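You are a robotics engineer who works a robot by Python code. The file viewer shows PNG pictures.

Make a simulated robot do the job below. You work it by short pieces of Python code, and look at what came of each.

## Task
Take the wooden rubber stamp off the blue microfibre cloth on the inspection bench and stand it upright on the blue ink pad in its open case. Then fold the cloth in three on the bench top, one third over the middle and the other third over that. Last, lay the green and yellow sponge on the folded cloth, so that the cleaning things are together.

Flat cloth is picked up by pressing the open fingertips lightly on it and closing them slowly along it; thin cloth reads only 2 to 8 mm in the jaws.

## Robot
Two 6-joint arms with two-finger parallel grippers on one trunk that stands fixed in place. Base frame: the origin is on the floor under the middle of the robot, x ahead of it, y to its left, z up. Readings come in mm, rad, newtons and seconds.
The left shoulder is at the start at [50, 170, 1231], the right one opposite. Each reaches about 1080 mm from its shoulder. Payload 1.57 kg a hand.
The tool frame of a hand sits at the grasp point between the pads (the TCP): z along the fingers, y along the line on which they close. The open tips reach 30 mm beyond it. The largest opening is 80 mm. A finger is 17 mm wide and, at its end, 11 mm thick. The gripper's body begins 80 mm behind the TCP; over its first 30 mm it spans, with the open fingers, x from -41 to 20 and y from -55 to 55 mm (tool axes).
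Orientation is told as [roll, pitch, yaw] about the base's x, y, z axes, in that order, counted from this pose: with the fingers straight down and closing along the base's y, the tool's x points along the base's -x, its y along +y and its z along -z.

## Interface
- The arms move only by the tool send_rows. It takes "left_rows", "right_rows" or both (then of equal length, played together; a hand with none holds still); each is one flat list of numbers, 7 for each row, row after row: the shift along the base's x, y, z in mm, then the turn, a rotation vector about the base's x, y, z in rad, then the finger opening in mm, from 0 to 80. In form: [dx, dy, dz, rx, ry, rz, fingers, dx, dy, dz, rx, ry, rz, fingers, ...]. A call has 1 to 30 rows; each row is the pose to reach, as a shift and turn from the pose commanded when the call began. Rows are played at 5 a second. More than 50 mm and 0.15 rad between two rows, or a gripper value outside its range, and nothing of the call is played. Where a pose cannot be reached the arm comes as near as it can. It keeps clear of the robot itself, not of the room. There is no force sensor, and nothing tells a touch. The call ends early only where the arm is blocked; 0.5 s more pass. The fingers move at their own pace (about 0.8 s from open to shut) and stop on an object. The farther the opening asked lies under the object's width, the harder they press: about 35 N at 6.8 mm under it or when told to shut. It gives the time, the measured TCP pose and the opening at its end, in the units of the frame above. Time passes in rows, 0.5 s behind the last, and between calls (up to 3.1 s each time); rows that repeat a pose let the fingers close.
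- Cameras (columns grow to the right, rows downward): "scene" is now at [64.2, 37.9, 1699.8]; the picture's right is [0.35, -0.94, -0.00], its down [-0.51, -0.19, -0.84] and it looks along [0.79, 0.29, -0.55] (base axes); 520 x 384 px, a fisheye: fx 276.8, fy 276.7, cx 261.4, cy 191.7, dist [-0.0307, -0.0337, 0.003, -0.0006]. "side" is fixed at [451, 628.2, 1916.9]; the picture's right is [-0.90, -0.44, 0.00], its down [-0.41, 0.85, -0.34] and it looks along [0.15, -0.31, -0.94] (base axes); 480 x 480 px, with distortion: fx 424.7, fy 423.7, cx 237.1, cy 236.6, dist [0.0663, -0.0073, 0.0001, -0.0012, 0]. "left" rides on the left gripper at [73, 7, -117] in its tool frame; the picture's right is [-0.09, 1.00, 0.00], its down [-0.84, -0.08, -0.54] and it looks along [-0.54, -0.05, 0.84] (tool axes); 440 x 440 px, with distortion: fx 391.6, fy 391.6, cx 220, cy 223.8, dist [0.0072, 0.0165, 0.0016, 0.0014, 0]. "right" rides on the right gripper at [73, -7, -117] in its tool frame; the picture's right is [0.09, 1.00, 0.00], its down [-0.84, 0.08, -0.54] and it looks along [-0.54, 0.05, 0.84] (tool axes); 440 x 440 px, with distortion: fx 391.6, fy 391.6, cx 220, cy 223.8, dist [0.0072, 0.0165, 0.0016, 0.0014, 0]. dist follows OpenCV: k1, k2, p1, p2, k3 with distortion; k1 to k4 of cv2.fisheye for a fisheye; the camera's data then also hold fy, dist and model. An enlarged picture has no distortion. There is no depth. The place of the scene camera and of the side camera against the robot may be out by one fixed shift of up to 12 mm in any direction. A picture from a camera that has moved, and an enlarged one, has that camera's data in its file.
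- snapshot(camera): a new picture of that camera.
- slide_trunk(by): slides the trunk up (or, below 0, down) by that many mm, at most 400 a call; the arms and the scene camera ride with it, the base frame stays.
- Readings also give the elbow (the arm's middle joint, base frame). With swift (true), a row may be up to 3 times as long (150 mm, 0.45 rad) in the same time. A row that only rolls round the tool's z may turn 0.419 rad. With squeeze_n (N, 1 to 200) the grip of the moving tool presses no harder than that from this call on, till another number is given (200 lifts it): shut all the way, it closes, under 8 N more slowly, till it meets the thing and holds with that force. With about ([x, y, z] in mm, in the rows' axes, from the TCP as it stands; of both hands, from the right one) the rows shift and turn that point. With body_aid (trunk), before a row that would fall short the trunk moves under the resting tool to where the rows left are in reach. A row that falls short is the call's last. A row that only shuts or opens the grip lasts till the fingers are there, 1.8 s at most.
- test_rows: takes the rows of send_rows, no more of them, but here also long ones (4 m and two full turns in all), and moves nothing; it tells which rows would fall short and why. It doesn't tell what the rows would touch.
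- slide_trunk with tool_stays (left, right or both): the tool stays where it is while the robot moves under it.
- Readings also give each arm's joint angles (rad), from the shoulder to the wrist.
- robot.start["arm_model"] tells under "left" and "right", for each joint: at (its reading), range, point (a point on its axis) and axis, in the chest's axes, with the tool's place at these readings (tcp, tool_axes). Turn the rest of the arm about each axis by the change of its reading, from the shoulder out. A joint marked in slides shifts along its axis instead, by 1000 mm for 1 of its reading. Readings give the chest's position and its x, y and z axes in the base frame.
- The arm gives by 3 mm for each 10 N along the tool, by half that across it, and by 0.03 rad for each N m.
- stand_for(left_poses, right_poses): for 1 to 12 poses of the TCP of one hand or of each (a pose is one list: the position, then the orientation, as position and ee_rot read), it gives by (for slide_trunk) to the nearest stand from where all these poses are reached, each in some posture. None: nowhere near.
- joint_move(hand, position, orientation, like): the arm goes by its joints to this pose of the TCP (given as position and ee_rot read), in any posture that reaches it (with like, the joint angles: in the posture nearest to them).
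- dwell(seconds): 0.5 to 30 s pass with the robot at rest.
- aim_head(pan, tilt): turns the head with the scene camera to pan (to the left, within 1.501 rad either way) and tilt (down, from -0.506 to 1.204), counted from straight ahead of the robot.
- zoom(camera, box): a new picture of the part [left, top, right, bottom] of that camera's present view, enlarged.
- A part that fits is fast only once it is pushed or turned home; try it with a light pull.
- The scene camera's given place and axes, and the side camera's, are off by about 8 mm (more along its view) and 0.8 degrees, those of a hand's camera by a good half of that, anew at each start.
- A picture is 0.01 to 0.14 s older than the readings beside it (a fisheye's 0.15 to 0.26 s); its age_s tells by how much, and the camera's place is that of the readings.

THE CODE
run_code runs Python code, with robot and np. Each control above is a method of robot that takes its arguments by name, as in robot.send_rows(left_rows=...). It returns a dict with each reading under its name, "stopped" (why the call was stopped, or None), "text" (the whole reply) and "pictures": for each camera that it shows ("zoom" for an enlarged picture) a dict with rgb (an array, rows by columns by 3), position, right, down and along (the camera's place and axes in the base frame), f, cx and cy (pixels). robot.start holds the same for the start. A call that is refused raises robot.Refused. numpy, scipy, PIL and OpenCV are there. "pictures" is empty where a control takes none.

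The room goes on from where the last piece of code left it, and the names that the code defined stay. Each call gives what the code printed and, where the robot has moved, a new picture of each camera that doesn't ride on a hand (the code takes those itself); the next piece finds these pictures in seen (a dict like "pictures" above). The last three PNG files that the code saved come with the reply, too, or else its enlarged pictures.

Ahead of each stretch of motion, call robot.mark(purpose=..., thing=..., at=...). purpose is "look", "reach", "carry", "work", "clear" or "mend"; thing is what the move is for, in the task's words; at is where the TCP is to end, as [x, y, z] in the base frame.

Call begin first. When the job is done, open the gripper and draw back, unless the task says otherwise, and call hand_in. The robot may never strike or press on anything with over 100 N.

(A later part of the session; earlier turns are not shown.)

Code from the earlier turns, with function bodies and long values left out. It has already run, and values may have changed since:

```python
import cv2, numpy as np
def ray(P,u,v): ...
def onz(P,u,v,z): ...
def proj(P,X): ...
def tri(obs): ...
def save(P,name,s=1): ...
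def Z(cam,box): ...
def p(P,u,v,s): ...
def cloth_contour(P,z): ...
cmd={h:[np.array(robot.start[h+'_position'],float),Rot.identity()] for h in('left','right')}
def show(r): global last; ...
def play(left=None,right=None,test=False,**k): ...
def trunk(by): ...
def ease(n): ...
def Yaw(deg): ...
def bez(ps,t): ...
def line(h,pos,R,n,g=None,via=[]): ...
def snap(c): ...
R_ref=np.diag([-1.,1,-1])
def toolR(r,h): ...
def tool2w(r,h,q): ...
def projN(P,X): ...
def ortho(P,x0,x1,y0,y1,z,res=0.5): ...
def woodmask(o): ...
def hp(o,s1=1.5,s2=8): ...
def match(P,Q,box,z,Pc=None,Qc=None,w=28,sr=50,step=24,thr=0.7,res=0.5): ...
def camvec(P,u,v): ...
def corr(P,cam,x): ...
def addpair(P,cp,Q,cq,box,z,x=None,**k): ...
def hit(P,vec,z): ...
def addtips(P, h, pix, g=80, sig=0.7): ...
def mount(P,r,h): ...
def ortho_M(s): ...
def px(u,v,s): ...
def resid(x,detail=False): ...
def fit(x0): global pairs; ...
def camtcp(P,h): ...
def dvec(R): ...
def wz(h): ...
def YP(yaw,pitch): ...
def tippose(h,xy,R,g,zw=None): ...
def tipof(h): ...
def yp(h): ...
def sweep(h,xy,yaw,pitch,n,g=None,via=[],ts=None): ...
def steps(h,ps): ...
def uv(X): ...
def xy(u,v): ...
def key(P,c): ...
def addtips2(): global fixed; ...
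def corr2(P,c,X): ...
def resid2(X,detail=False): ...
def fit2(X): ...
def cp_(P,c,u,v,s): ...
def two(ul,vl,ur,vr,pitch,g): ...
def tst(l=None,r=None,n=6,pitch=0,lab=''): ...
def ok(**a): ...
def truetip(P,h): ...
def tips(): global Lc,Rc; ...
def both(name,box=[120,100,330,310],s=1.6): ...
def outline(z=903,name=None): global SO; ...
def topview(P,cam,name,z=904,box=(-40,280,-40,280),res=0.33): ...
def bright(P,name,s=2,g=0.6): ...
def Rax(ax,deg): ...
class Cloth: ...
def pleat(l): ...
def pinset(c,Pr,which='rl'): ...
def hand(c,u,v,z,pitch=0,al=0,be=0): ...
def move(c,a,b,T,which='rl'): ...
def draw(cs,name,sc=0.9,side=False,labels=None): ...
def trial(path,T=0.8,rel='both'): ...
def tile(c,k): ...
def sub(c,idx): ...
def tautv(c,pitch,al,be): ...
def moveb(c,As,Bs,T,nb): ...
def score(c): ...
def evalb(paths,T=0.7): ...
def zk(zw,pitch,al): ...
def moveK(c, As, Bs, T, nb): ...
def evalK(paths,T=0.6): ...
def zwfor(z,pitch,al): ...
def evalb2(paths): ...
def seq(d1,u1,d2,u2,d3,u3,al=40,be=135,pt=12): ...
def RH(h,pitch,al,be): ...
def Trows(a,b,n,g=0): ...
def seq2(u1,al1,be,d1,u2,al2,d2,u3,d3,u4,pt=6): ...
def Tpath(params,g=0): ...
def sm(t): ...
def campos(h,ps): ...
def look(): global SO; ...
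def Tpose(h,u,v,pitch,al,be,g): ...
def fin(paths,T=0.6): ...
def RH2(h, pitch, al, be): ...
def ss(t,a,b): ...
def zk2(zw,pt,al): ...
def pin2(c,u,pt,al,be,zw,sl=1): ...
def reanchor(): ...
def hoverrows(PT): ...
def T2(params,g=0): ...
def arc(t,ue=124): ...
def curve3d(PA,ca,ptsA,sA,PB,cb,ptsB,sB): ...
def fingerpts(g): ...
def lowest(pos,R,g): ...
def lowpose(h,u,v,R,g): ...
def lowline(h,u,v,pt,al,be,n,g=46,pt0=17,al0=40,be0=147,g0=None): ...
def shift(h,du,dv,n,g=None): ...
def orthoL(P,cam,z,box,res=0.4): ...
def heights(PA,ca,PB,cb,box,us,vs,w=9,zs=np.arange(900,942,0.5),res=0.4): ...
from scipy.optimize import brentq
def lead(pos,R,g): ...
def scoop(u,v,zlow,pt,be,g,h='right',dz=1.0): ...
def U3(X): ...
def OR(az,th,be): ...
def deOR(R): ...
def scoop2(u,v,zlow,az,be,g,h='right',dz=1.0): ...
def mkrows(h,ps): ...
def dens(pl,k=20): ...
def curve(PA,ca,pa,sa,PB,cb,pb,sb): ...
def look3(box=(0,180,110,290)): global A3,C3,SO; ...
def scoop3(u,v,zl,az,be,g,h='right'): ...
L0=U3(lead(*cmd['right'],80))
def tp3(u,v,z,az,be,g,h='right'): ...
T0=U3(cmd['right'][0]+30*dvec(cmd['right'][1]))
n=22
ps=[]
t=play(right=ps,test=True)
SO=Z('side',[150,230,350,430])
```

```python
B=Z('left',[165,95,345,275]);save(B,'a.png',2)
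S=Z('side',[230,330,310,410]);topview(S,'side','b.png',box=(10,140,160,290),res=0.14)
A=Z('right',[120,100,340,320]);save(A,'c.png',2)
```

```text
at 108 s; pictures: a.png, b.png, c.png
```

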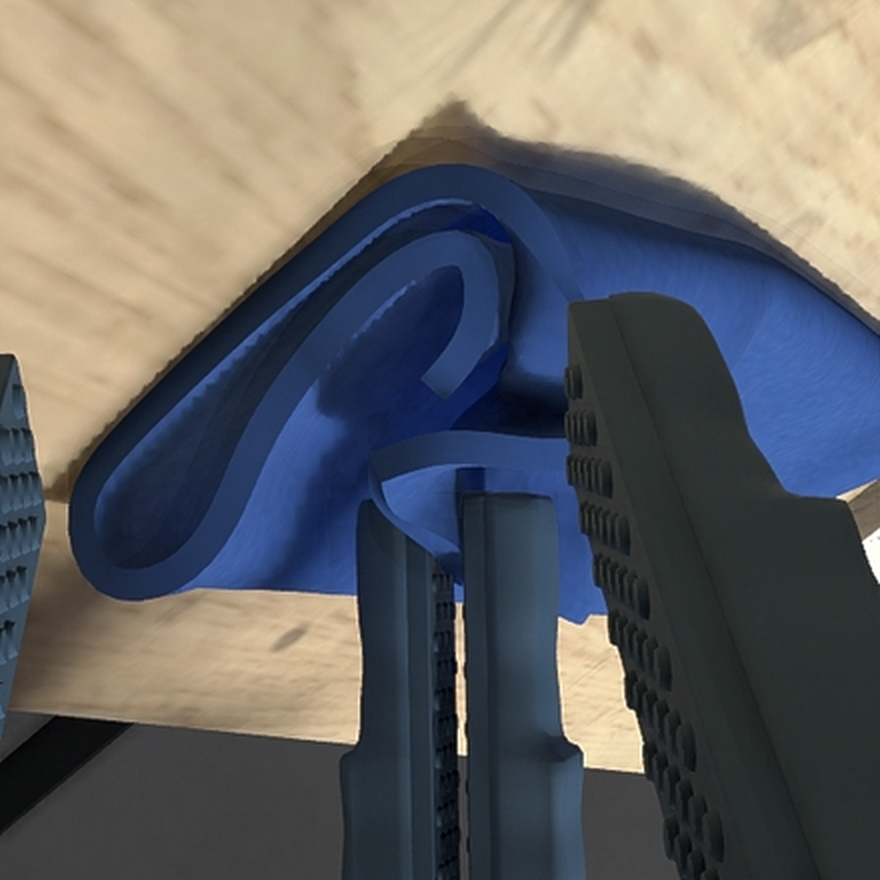

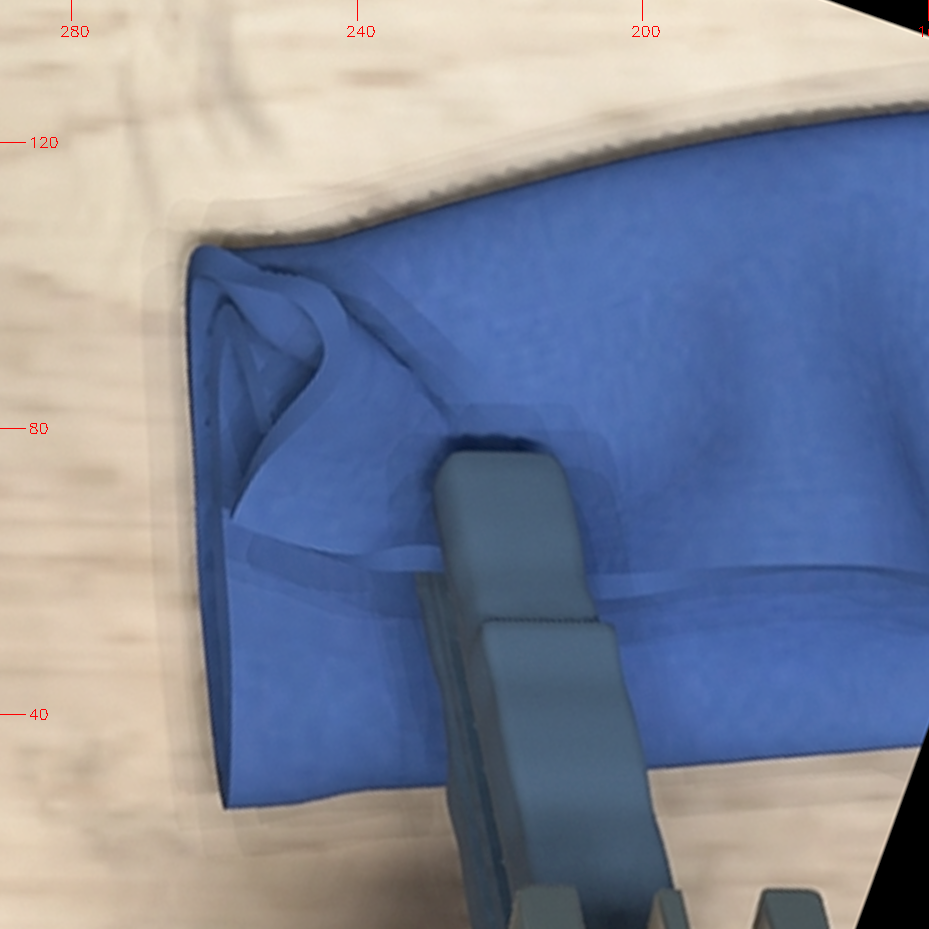

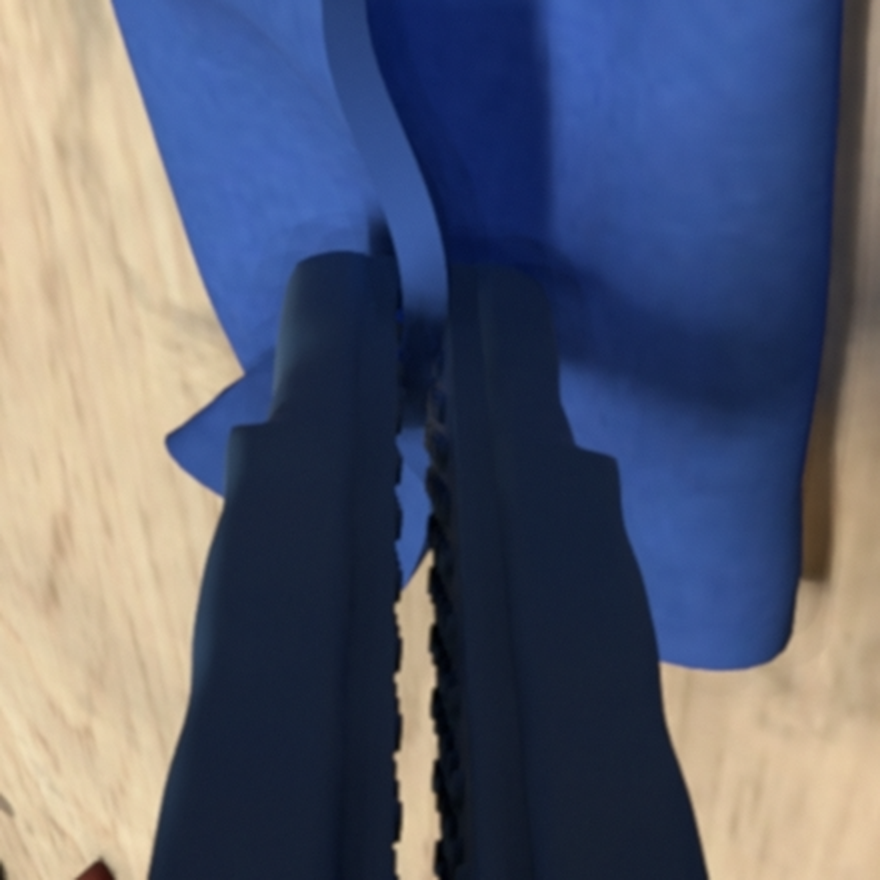

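```python
T0=U3(cmd['right'][0]+30*dvec(cmd['right'][1]));print(T0)
way=[(71,223,930,80,166),(75,223,938,80,168),(82,222.5,946,81,171),(90,222,952,82,174),(98,221.5,956,83,177),(104,221,958,84,179),(107,221,958.5,84,180)]
ps=[tp3(*w,0) for w in way];print(steps('right',ps))
def look4():
    global B,S,A
    tips()
    B=Z('left',[150,60,370,280]);save(B,'a.png',2)
    S=Z('side',[190,250,340,400]);topview(S,'side','b.png',box=(-10,190,-10,300),res=0.25)
    save(Rc,'c.png',2)
t=play(right=ps,test=True)
if 'every row' in t['text']:
    robot.mark(purpose='mend',thing='pleat in the top flap of the blue microfibre cloth',at=[float(a) for a in ps[-1][0]])
    play(right=ps)
    look4()
```

```text
[ 70.  222.5 925.4]
(np.float64(9.230806300311414), 0.062032539630727954)
TEST every row is in reach
t 110.0 stopped None chest [0.1, 2.2, 1123.7]
  left [322.2, 643.1, 970.3] [0.608, -0.571, -1.556] grip 45.8 q [1.321, 0.0, 0.093, 0.094, 0.766, -1.85, -2.581] | cmd [321.6 644.7 971.3]
  right [422.0, 549.7, 978.7] [-0.856, 0.001, 2.485] grip 3.4 q [-1.14, 0.0, 0.124, 0.122, -0.251, -0.742, -1.234] | cmd [423.  551.2 978.1]
left tip [ 83.8 335.1] 950.9 [-89.1 -32.6  34.7]
right tip [105.5 219.5] 958.4 [142.3   0.  -49.1]
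at 110 s; pictures: scene, side, a.png, b.png, c.png
```

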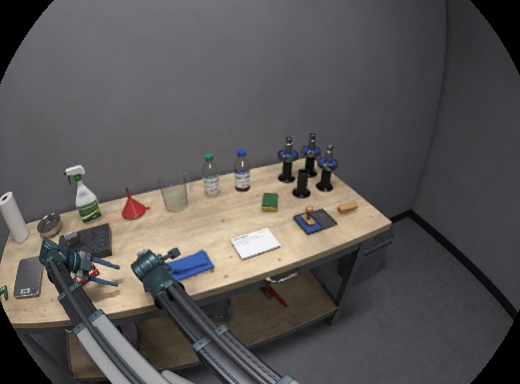

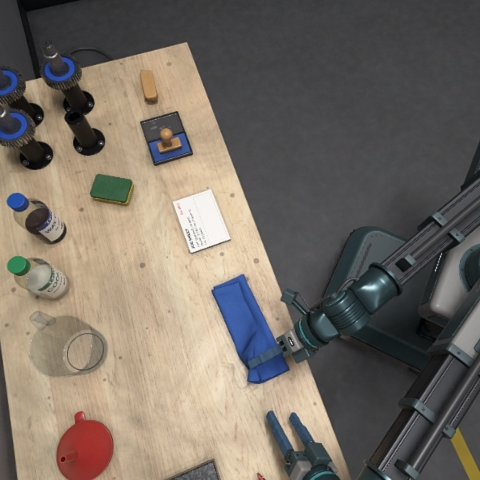

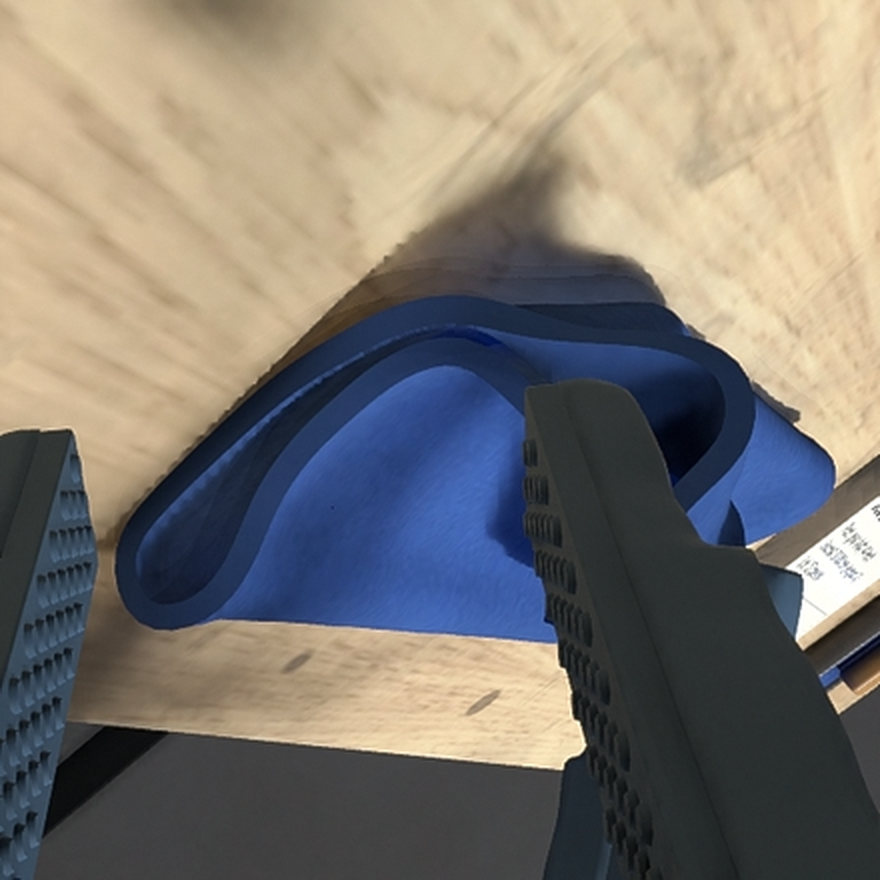

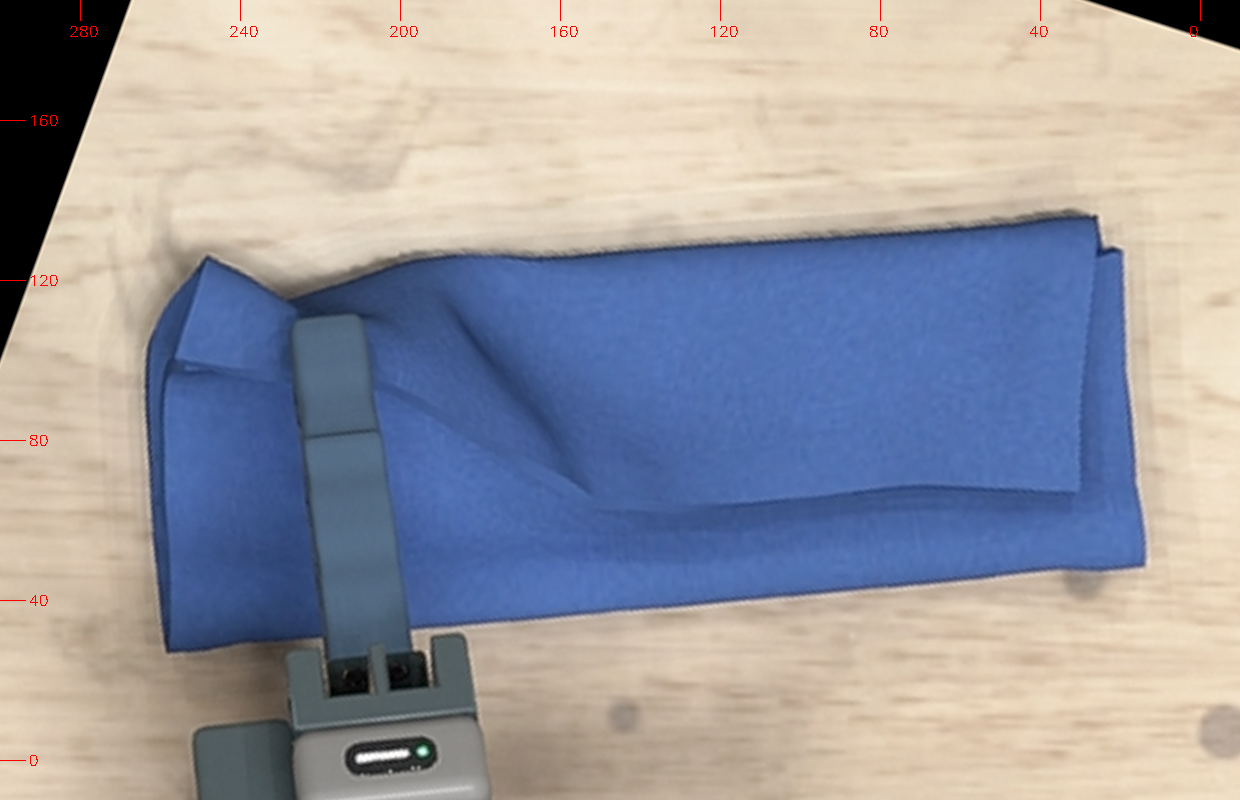

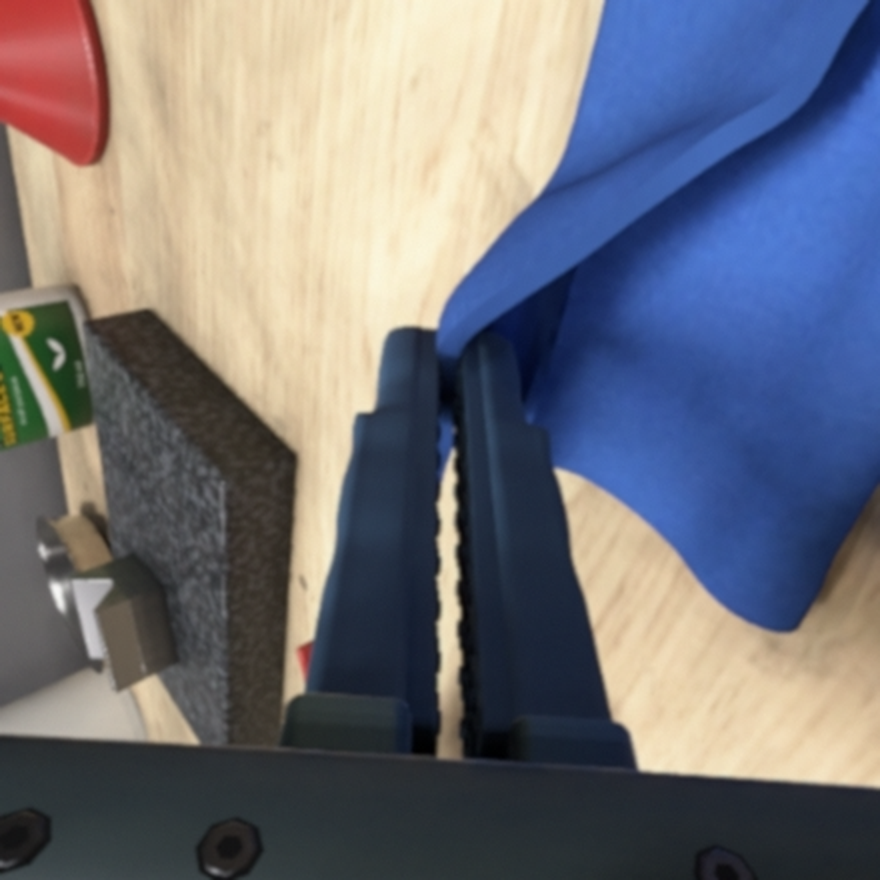

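```python
way=[(111,221,956,84,180),(117,221,951,84,180),(123,221,947,84,180),(126,221,945,84,180)]
ps=[tp3(*w,0) for w in way];print(steps('right',ps))
play(right=ps)
look4()
```

```text
(np.float64(7.883865565511909), 0.0270097619151885)
t 111.2 stopped None chest [0.1, 2.2, 1123.7]
  left [322.2, 643.0, 970.3] [0.608, -0.571, -1.556] grip 45.8 q [1.321, 0.0, 0.093, 0.094, 0.766, -1.85, -2.581] | cmd [321.6 644.7 971.3]
  right [435.4, 565.1, 967.8] [-0.782, -0.003, 2.489] grip 3.4 q [-1.124, 0.0, 0.14, 0.138, -0.201, -0.808, -1.283] | cmd [437.1 566.2 966.2]
left tip [ 83.8 335.1] 950.9 [-89.1 -32.6  34.7]
right tip [123.7 219.5] 944.8 [142.6  -0.1 -44.8]
at 111 s; pictures: scene, side, a.png, b.png, c.png
```

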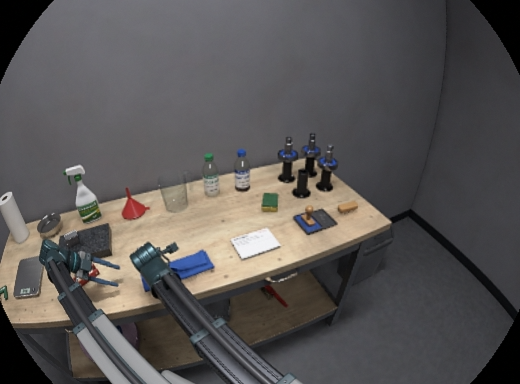

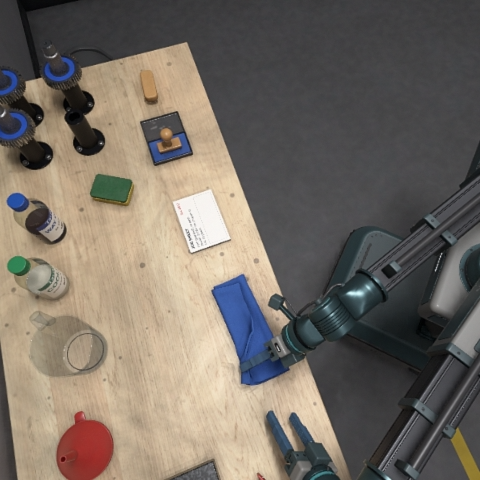

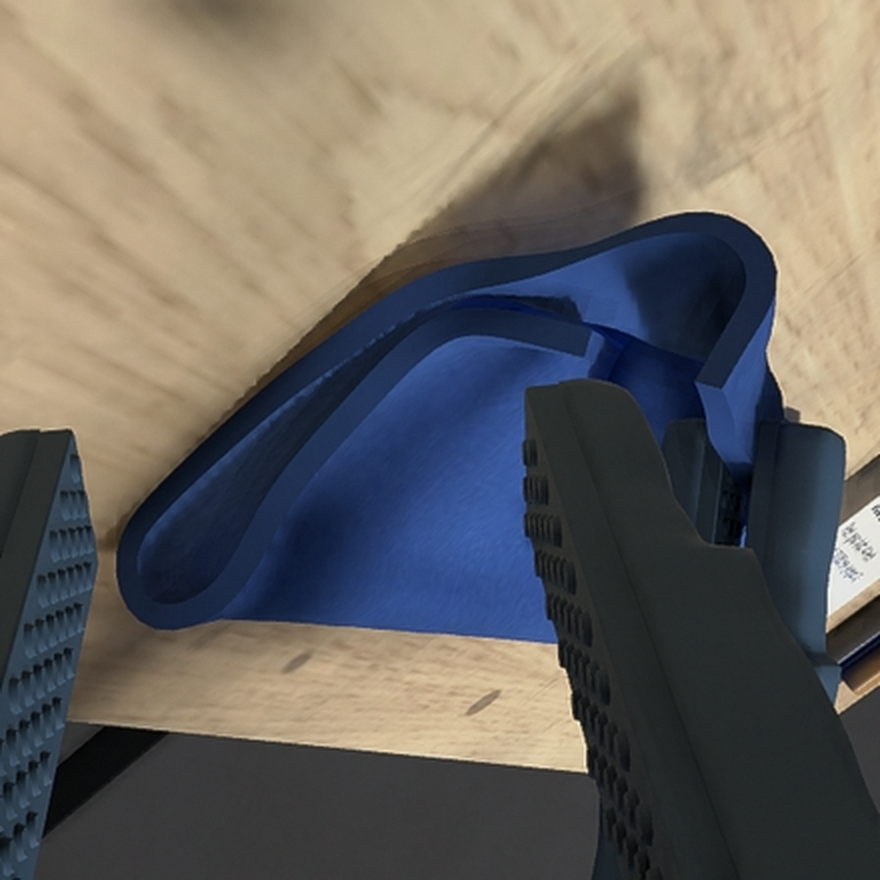

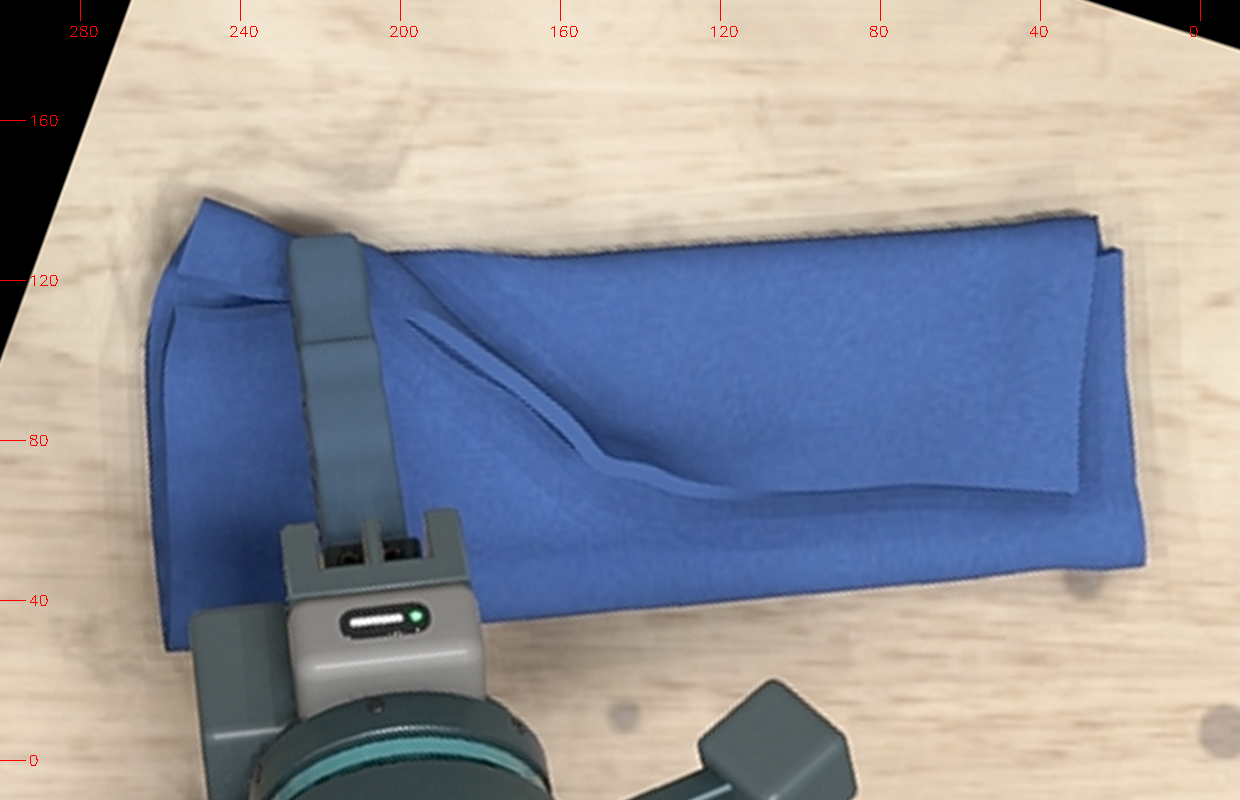

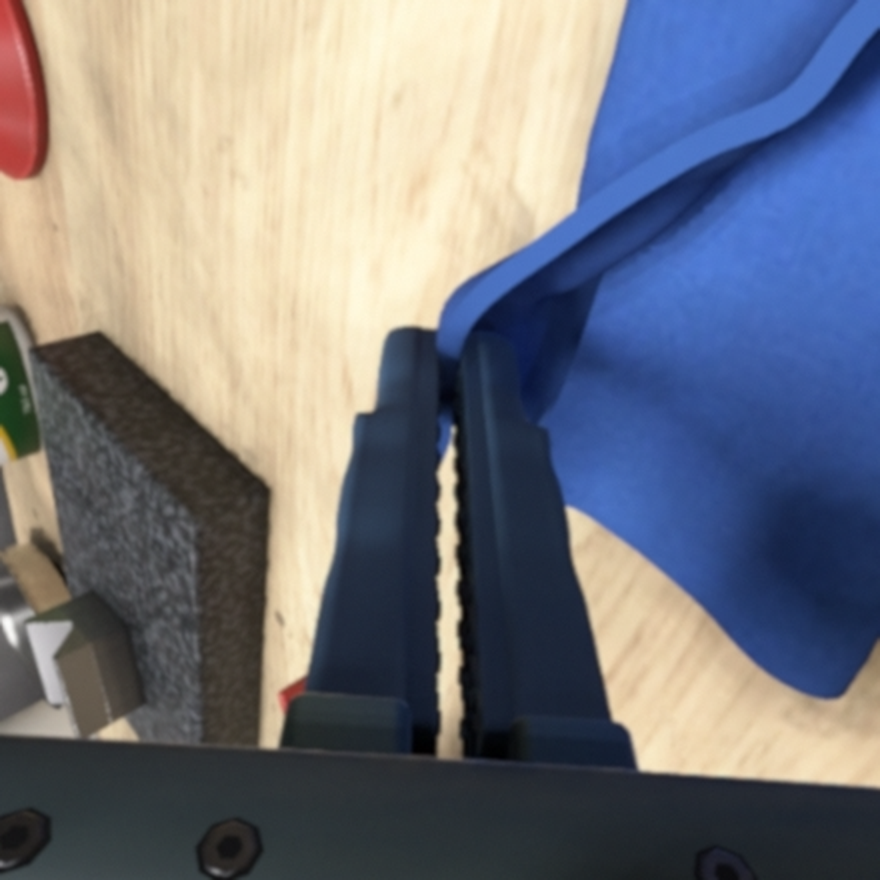

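```python
way=[(129,220,942,84,180),(133,218.5,937,84,180),(135,217.5,933,84,180)]
ps=[tp3(*w,0) for w in way];print(steps('right',ps))
play(right=ps)
look4()
```

```text
(np.float64(6.548780161882617), 0.02917703818812057)
t 112.1 stopped None chest [0.2, 2.3, 1123.7]
  left [322.3, 643.1, 970.2] [0.608, -0.571, -1.556] grip 45.8 q [1.321, 0.0, 0.093, 0.094, 0.766, -1.85, -2.581] | cmd [321.6 644.7 971.3]
  right [444.8, 571.0, 956.9] [-0.712, 0.001, 2.49] grip 3.4 q [-1.114, 0.0, 0.15, 0.148, -0.168, -0.874, -1.314] | cmd [446.8 571.5 955.6]
left tip [ 83.9 335.1] 950.8 [-89.1 -32.6  34.7]
right tip [135.1 217.1] 933.3 [142.5   0.2 -40.7]
at 112 s; pictures: scene, side, a.png, b.png, c.png
```

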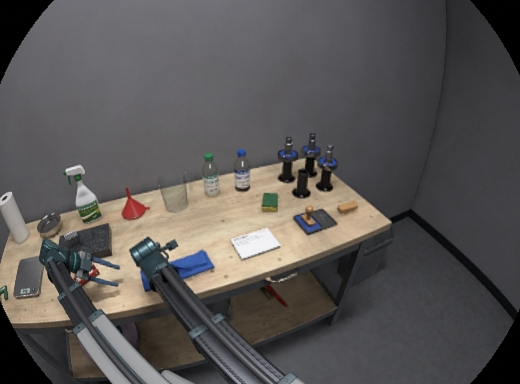

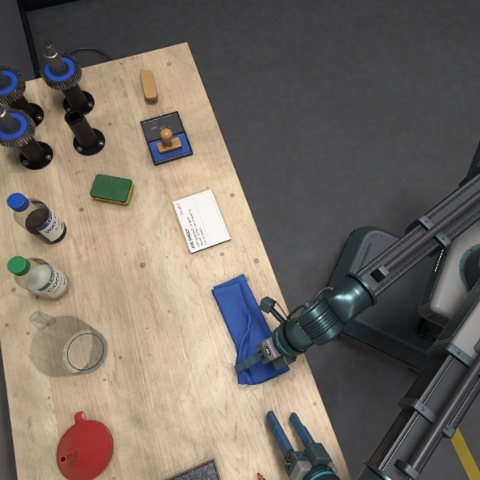

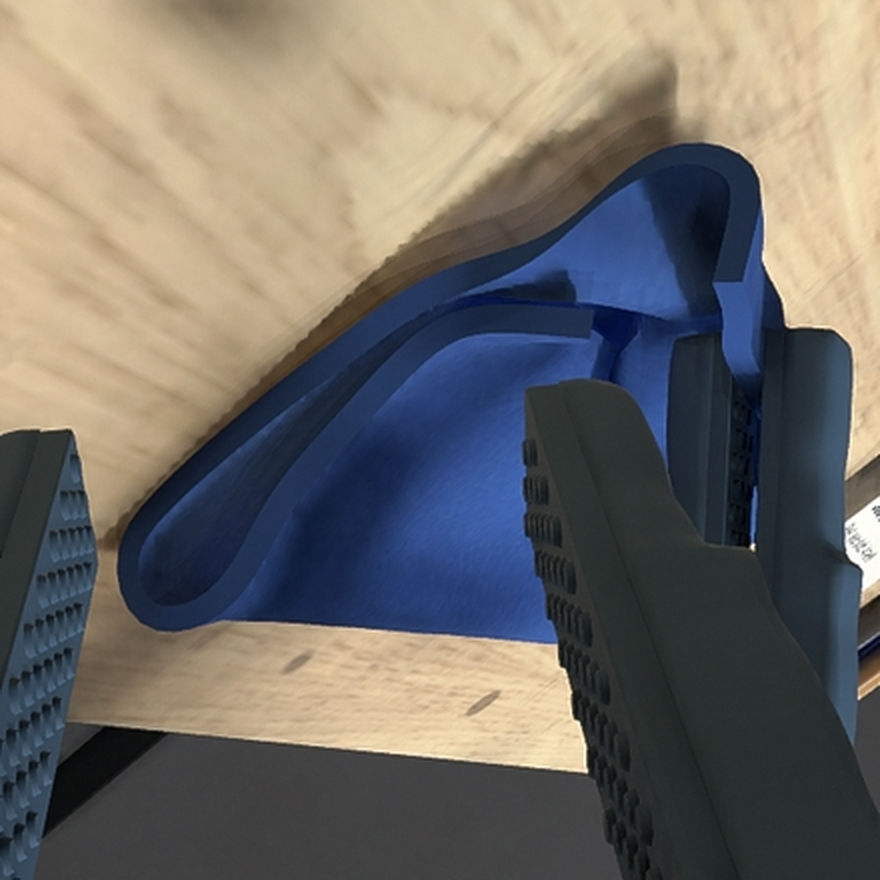

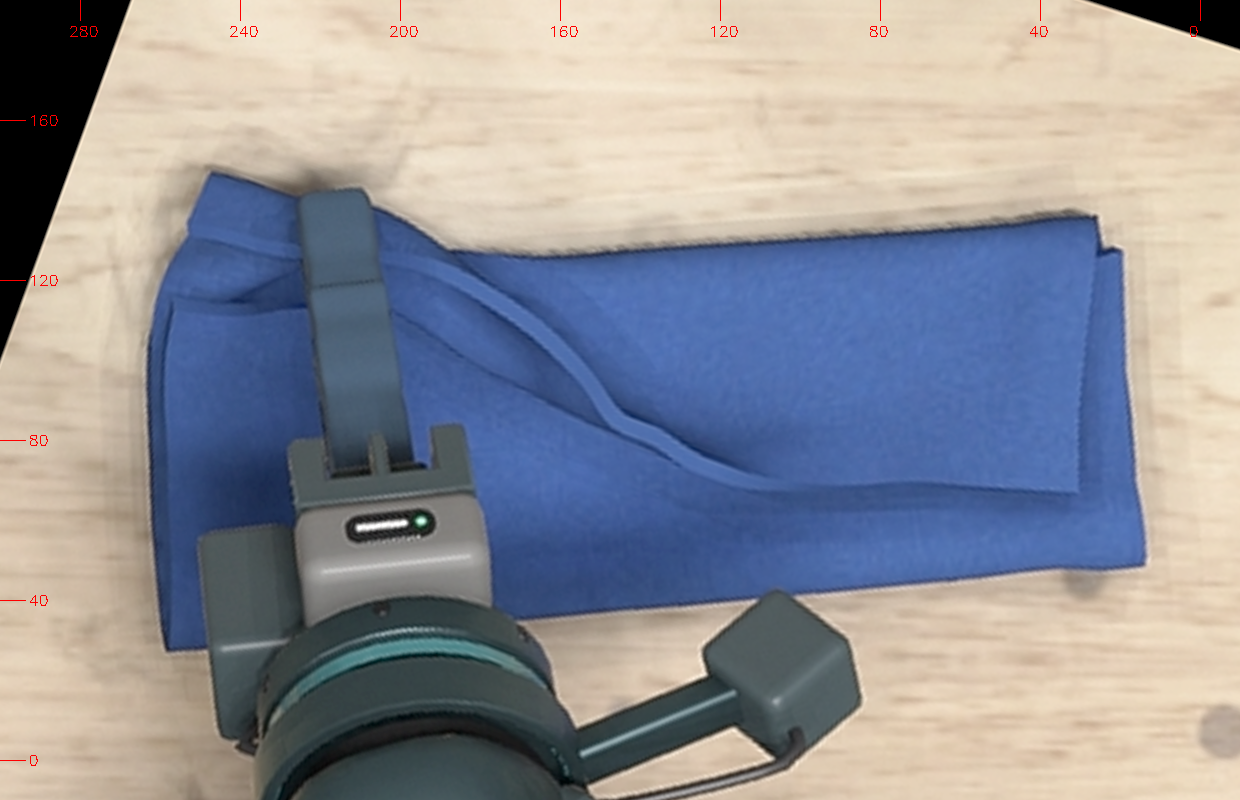

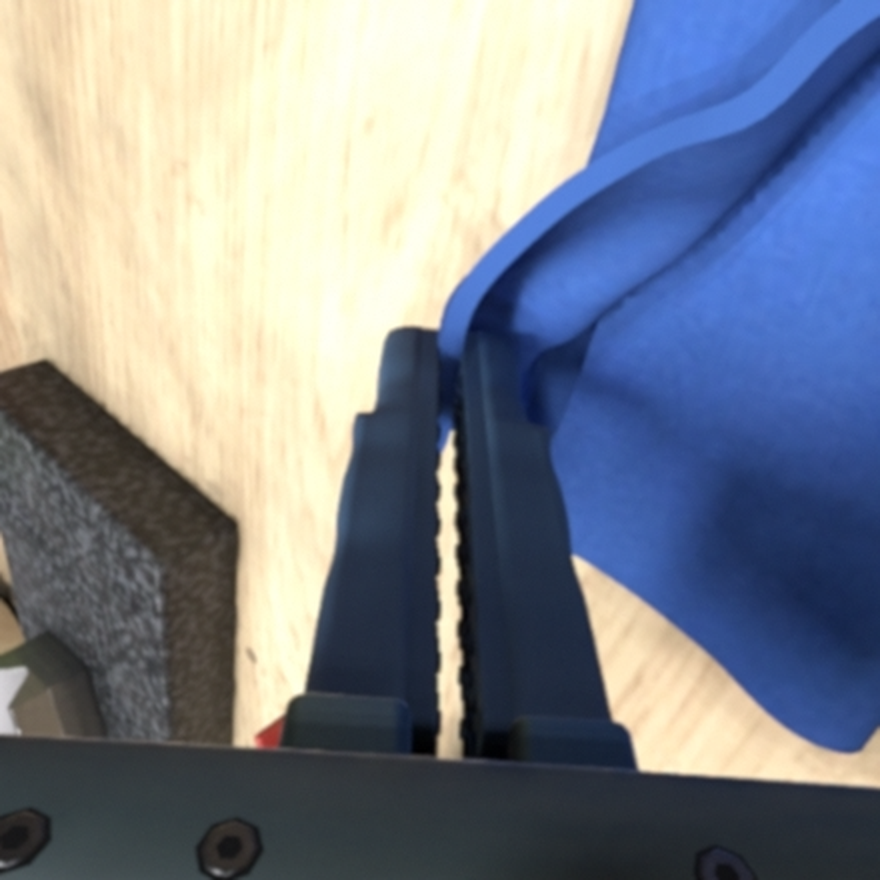

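```python
way=[(132,218,935.5,84,180),(126,219,938.5,83,180),(118,220.5,940.5,82,180),(108,222,940.5,81,181),(98,223.5,938,80,182),(89,225,933.5,79,183),(83,226.5,929.5,78,184),(79.5,227,927,78,184),(78,227.5,926,78,184)]
ps=[tp3(*w,0) for w in way];print(steps('right',ps))
robot.mark(purpose='work',thing='top third of the blue microfibre cloth',at=[float(a) for a in ps[-1][0]])
play(right=ps)
look4()
```

```text
(np.float64(10.012049177849669), 0.042254100587171765)
t 114.3 stopped None chest [0.1, 2.2, 1123.7]
  left [322.2, 643.1, 970.3] [0.608, -0.571, -1.556] grip 45.8 q [1.321, 0.0, 0.093, 0.094, 0.766, -1.85, -2.581] | cmd [321.6 644.7 971.3]
  right [402.0, 537.3, 950.8] [-0.665, 0.042, 2.642] grip 3.3 q [-1.127, 0.0, 0.127, 0.126, -0.084, -0.906, -1.501] | cmd [402.4 536.9 949.5]
left tip [ 83.9 335.1] 950.9 [-89.1 -32.6  34.7]
right tip [ 78.5 228.3] 926.9 [151.4   2.3 -38.2]
at 114 s; pictures: scene, side, a.png, b.png, c.png
```

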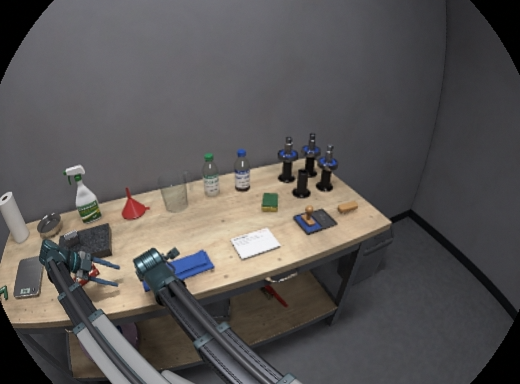

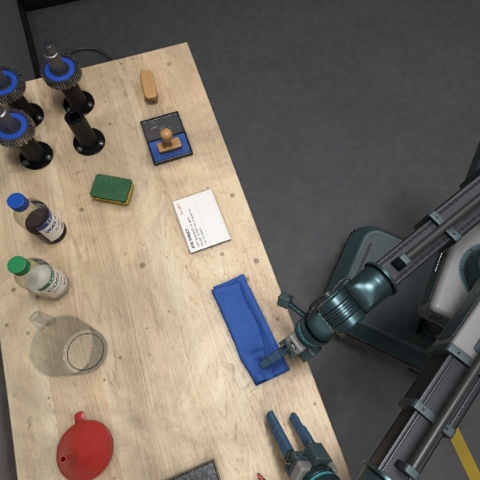

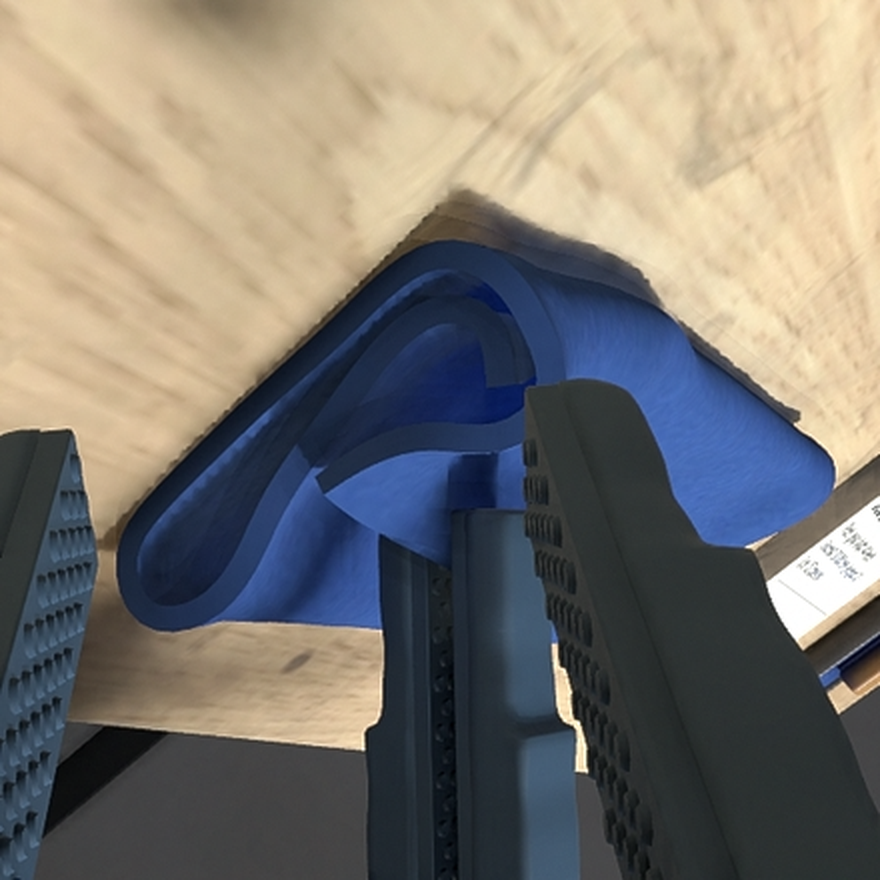

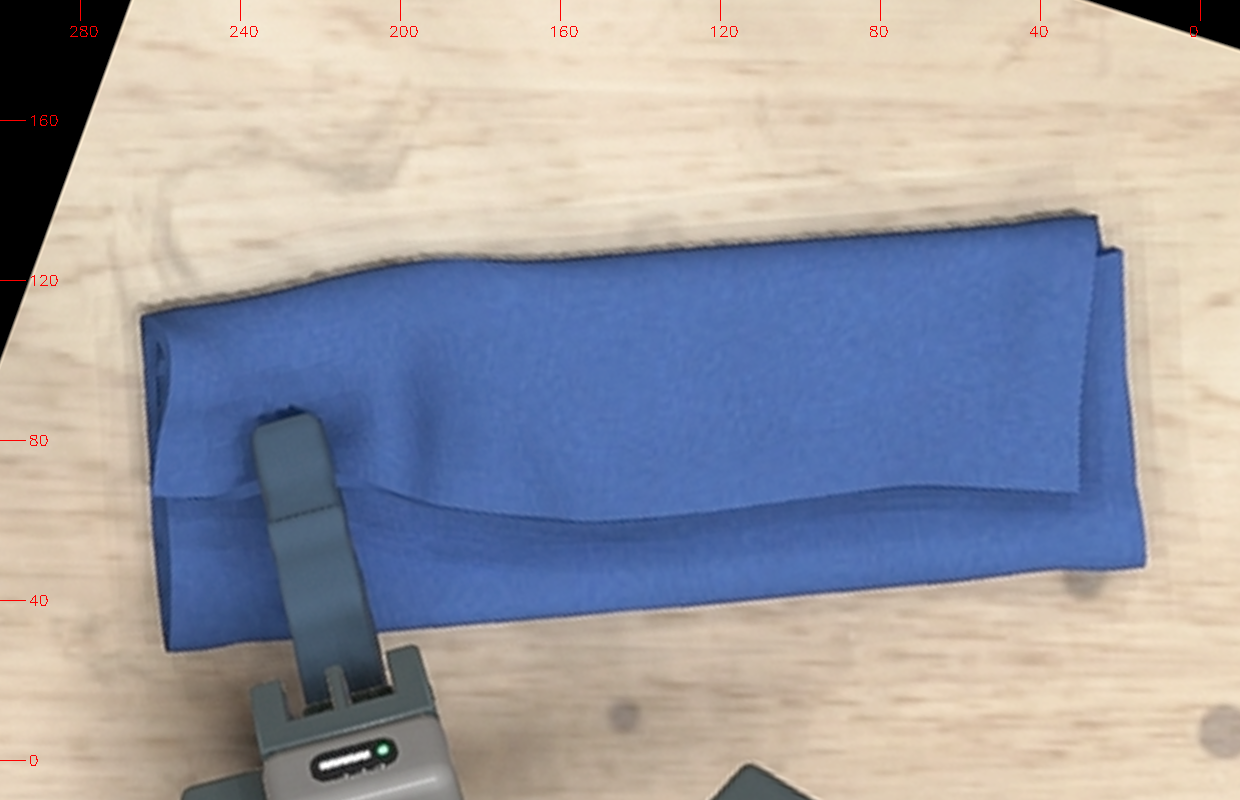

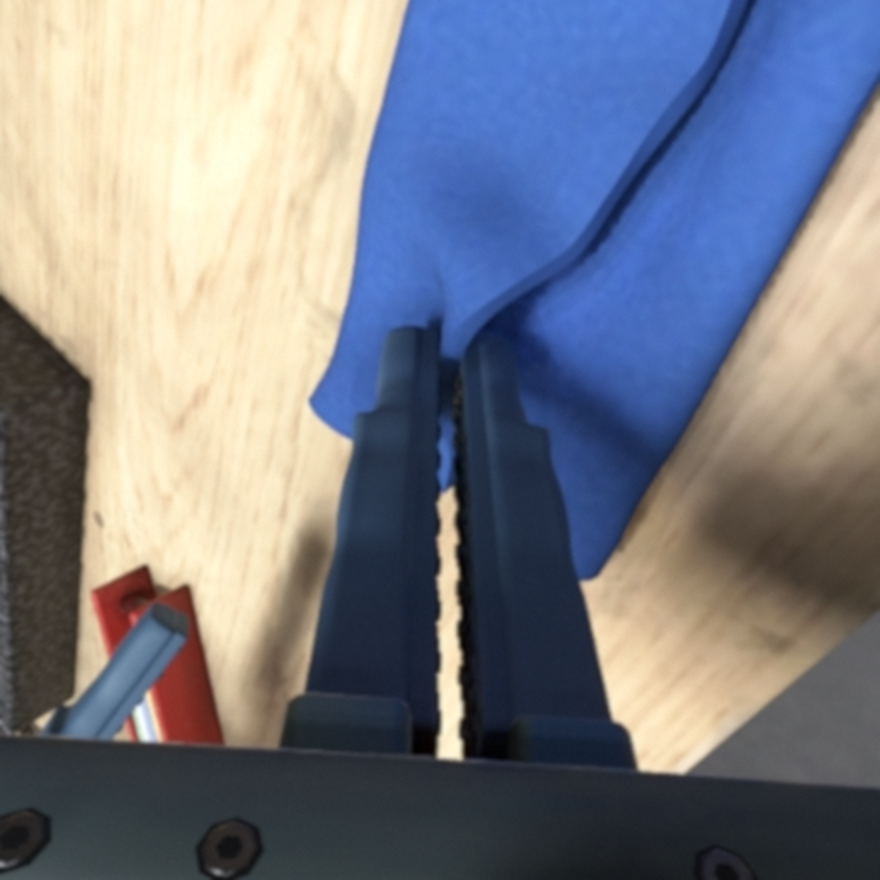

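```python
way=[(77,227.5,926.5,16),(77,227.5,927.5,20),(77,227.5,928,20),(73,227,929,20),(64,226,931.5,20),(51,224.5,936,24),(37,222,942,30),(28,220,947,34)]
ps=[tp3(u_,v_,z_,78,184,g_) for u_,v_,z_,g_ in way];print(steps('right',ps))
for q in ps: print(U3(lowest(*q)[0]),end=' ')
robot.mark(purpose='clear',thing='blue microfibre cloth',at=[float(a) for a in ps[-1][0]])
play(right=ps)
look4()
```

```text
(np.float64(15.893065934601855), 0.03512408911074651)
[ 60.6 230.9 916.8] [ 59.2 230.5 916.4] [ 59.2 230.5 916.9] [ 55.3 230.  917.8] [ 46.5 229.  920. ] [ 32.4 227.2 922.7] [ 16.8 224.1 926. ] [  6.9 221.8 929.1] t 116.3 stopped None chest [0.1, 2.1, 1123.7]
  left [322.1, 643.2, 970.4] [0.608, -0.571, -1.556] grip 45.8 q [1.321, 0.0, 0.093, 0.094, 0.766, -1.852, -2.581] | cmd [321.6 644.7 971.3]
  right [370.4, 493.7, 967.8] [-0.79, 0.048, 2.639] grip 34.4 q [-1.147, 0.0, 0.091, 0.089, -0.127, -0.785, -1.457] | cmd [371.8 493.2 967.9]
left tip [ 83.9 335.2] 951.0 [-89.1 -32.6  34.7]
right tip [ 27.9 221.3] 947.8 [151.2   2.7 -45.3]
at 116 s; pictures: scene, side, a.png, b.png, c.png
```

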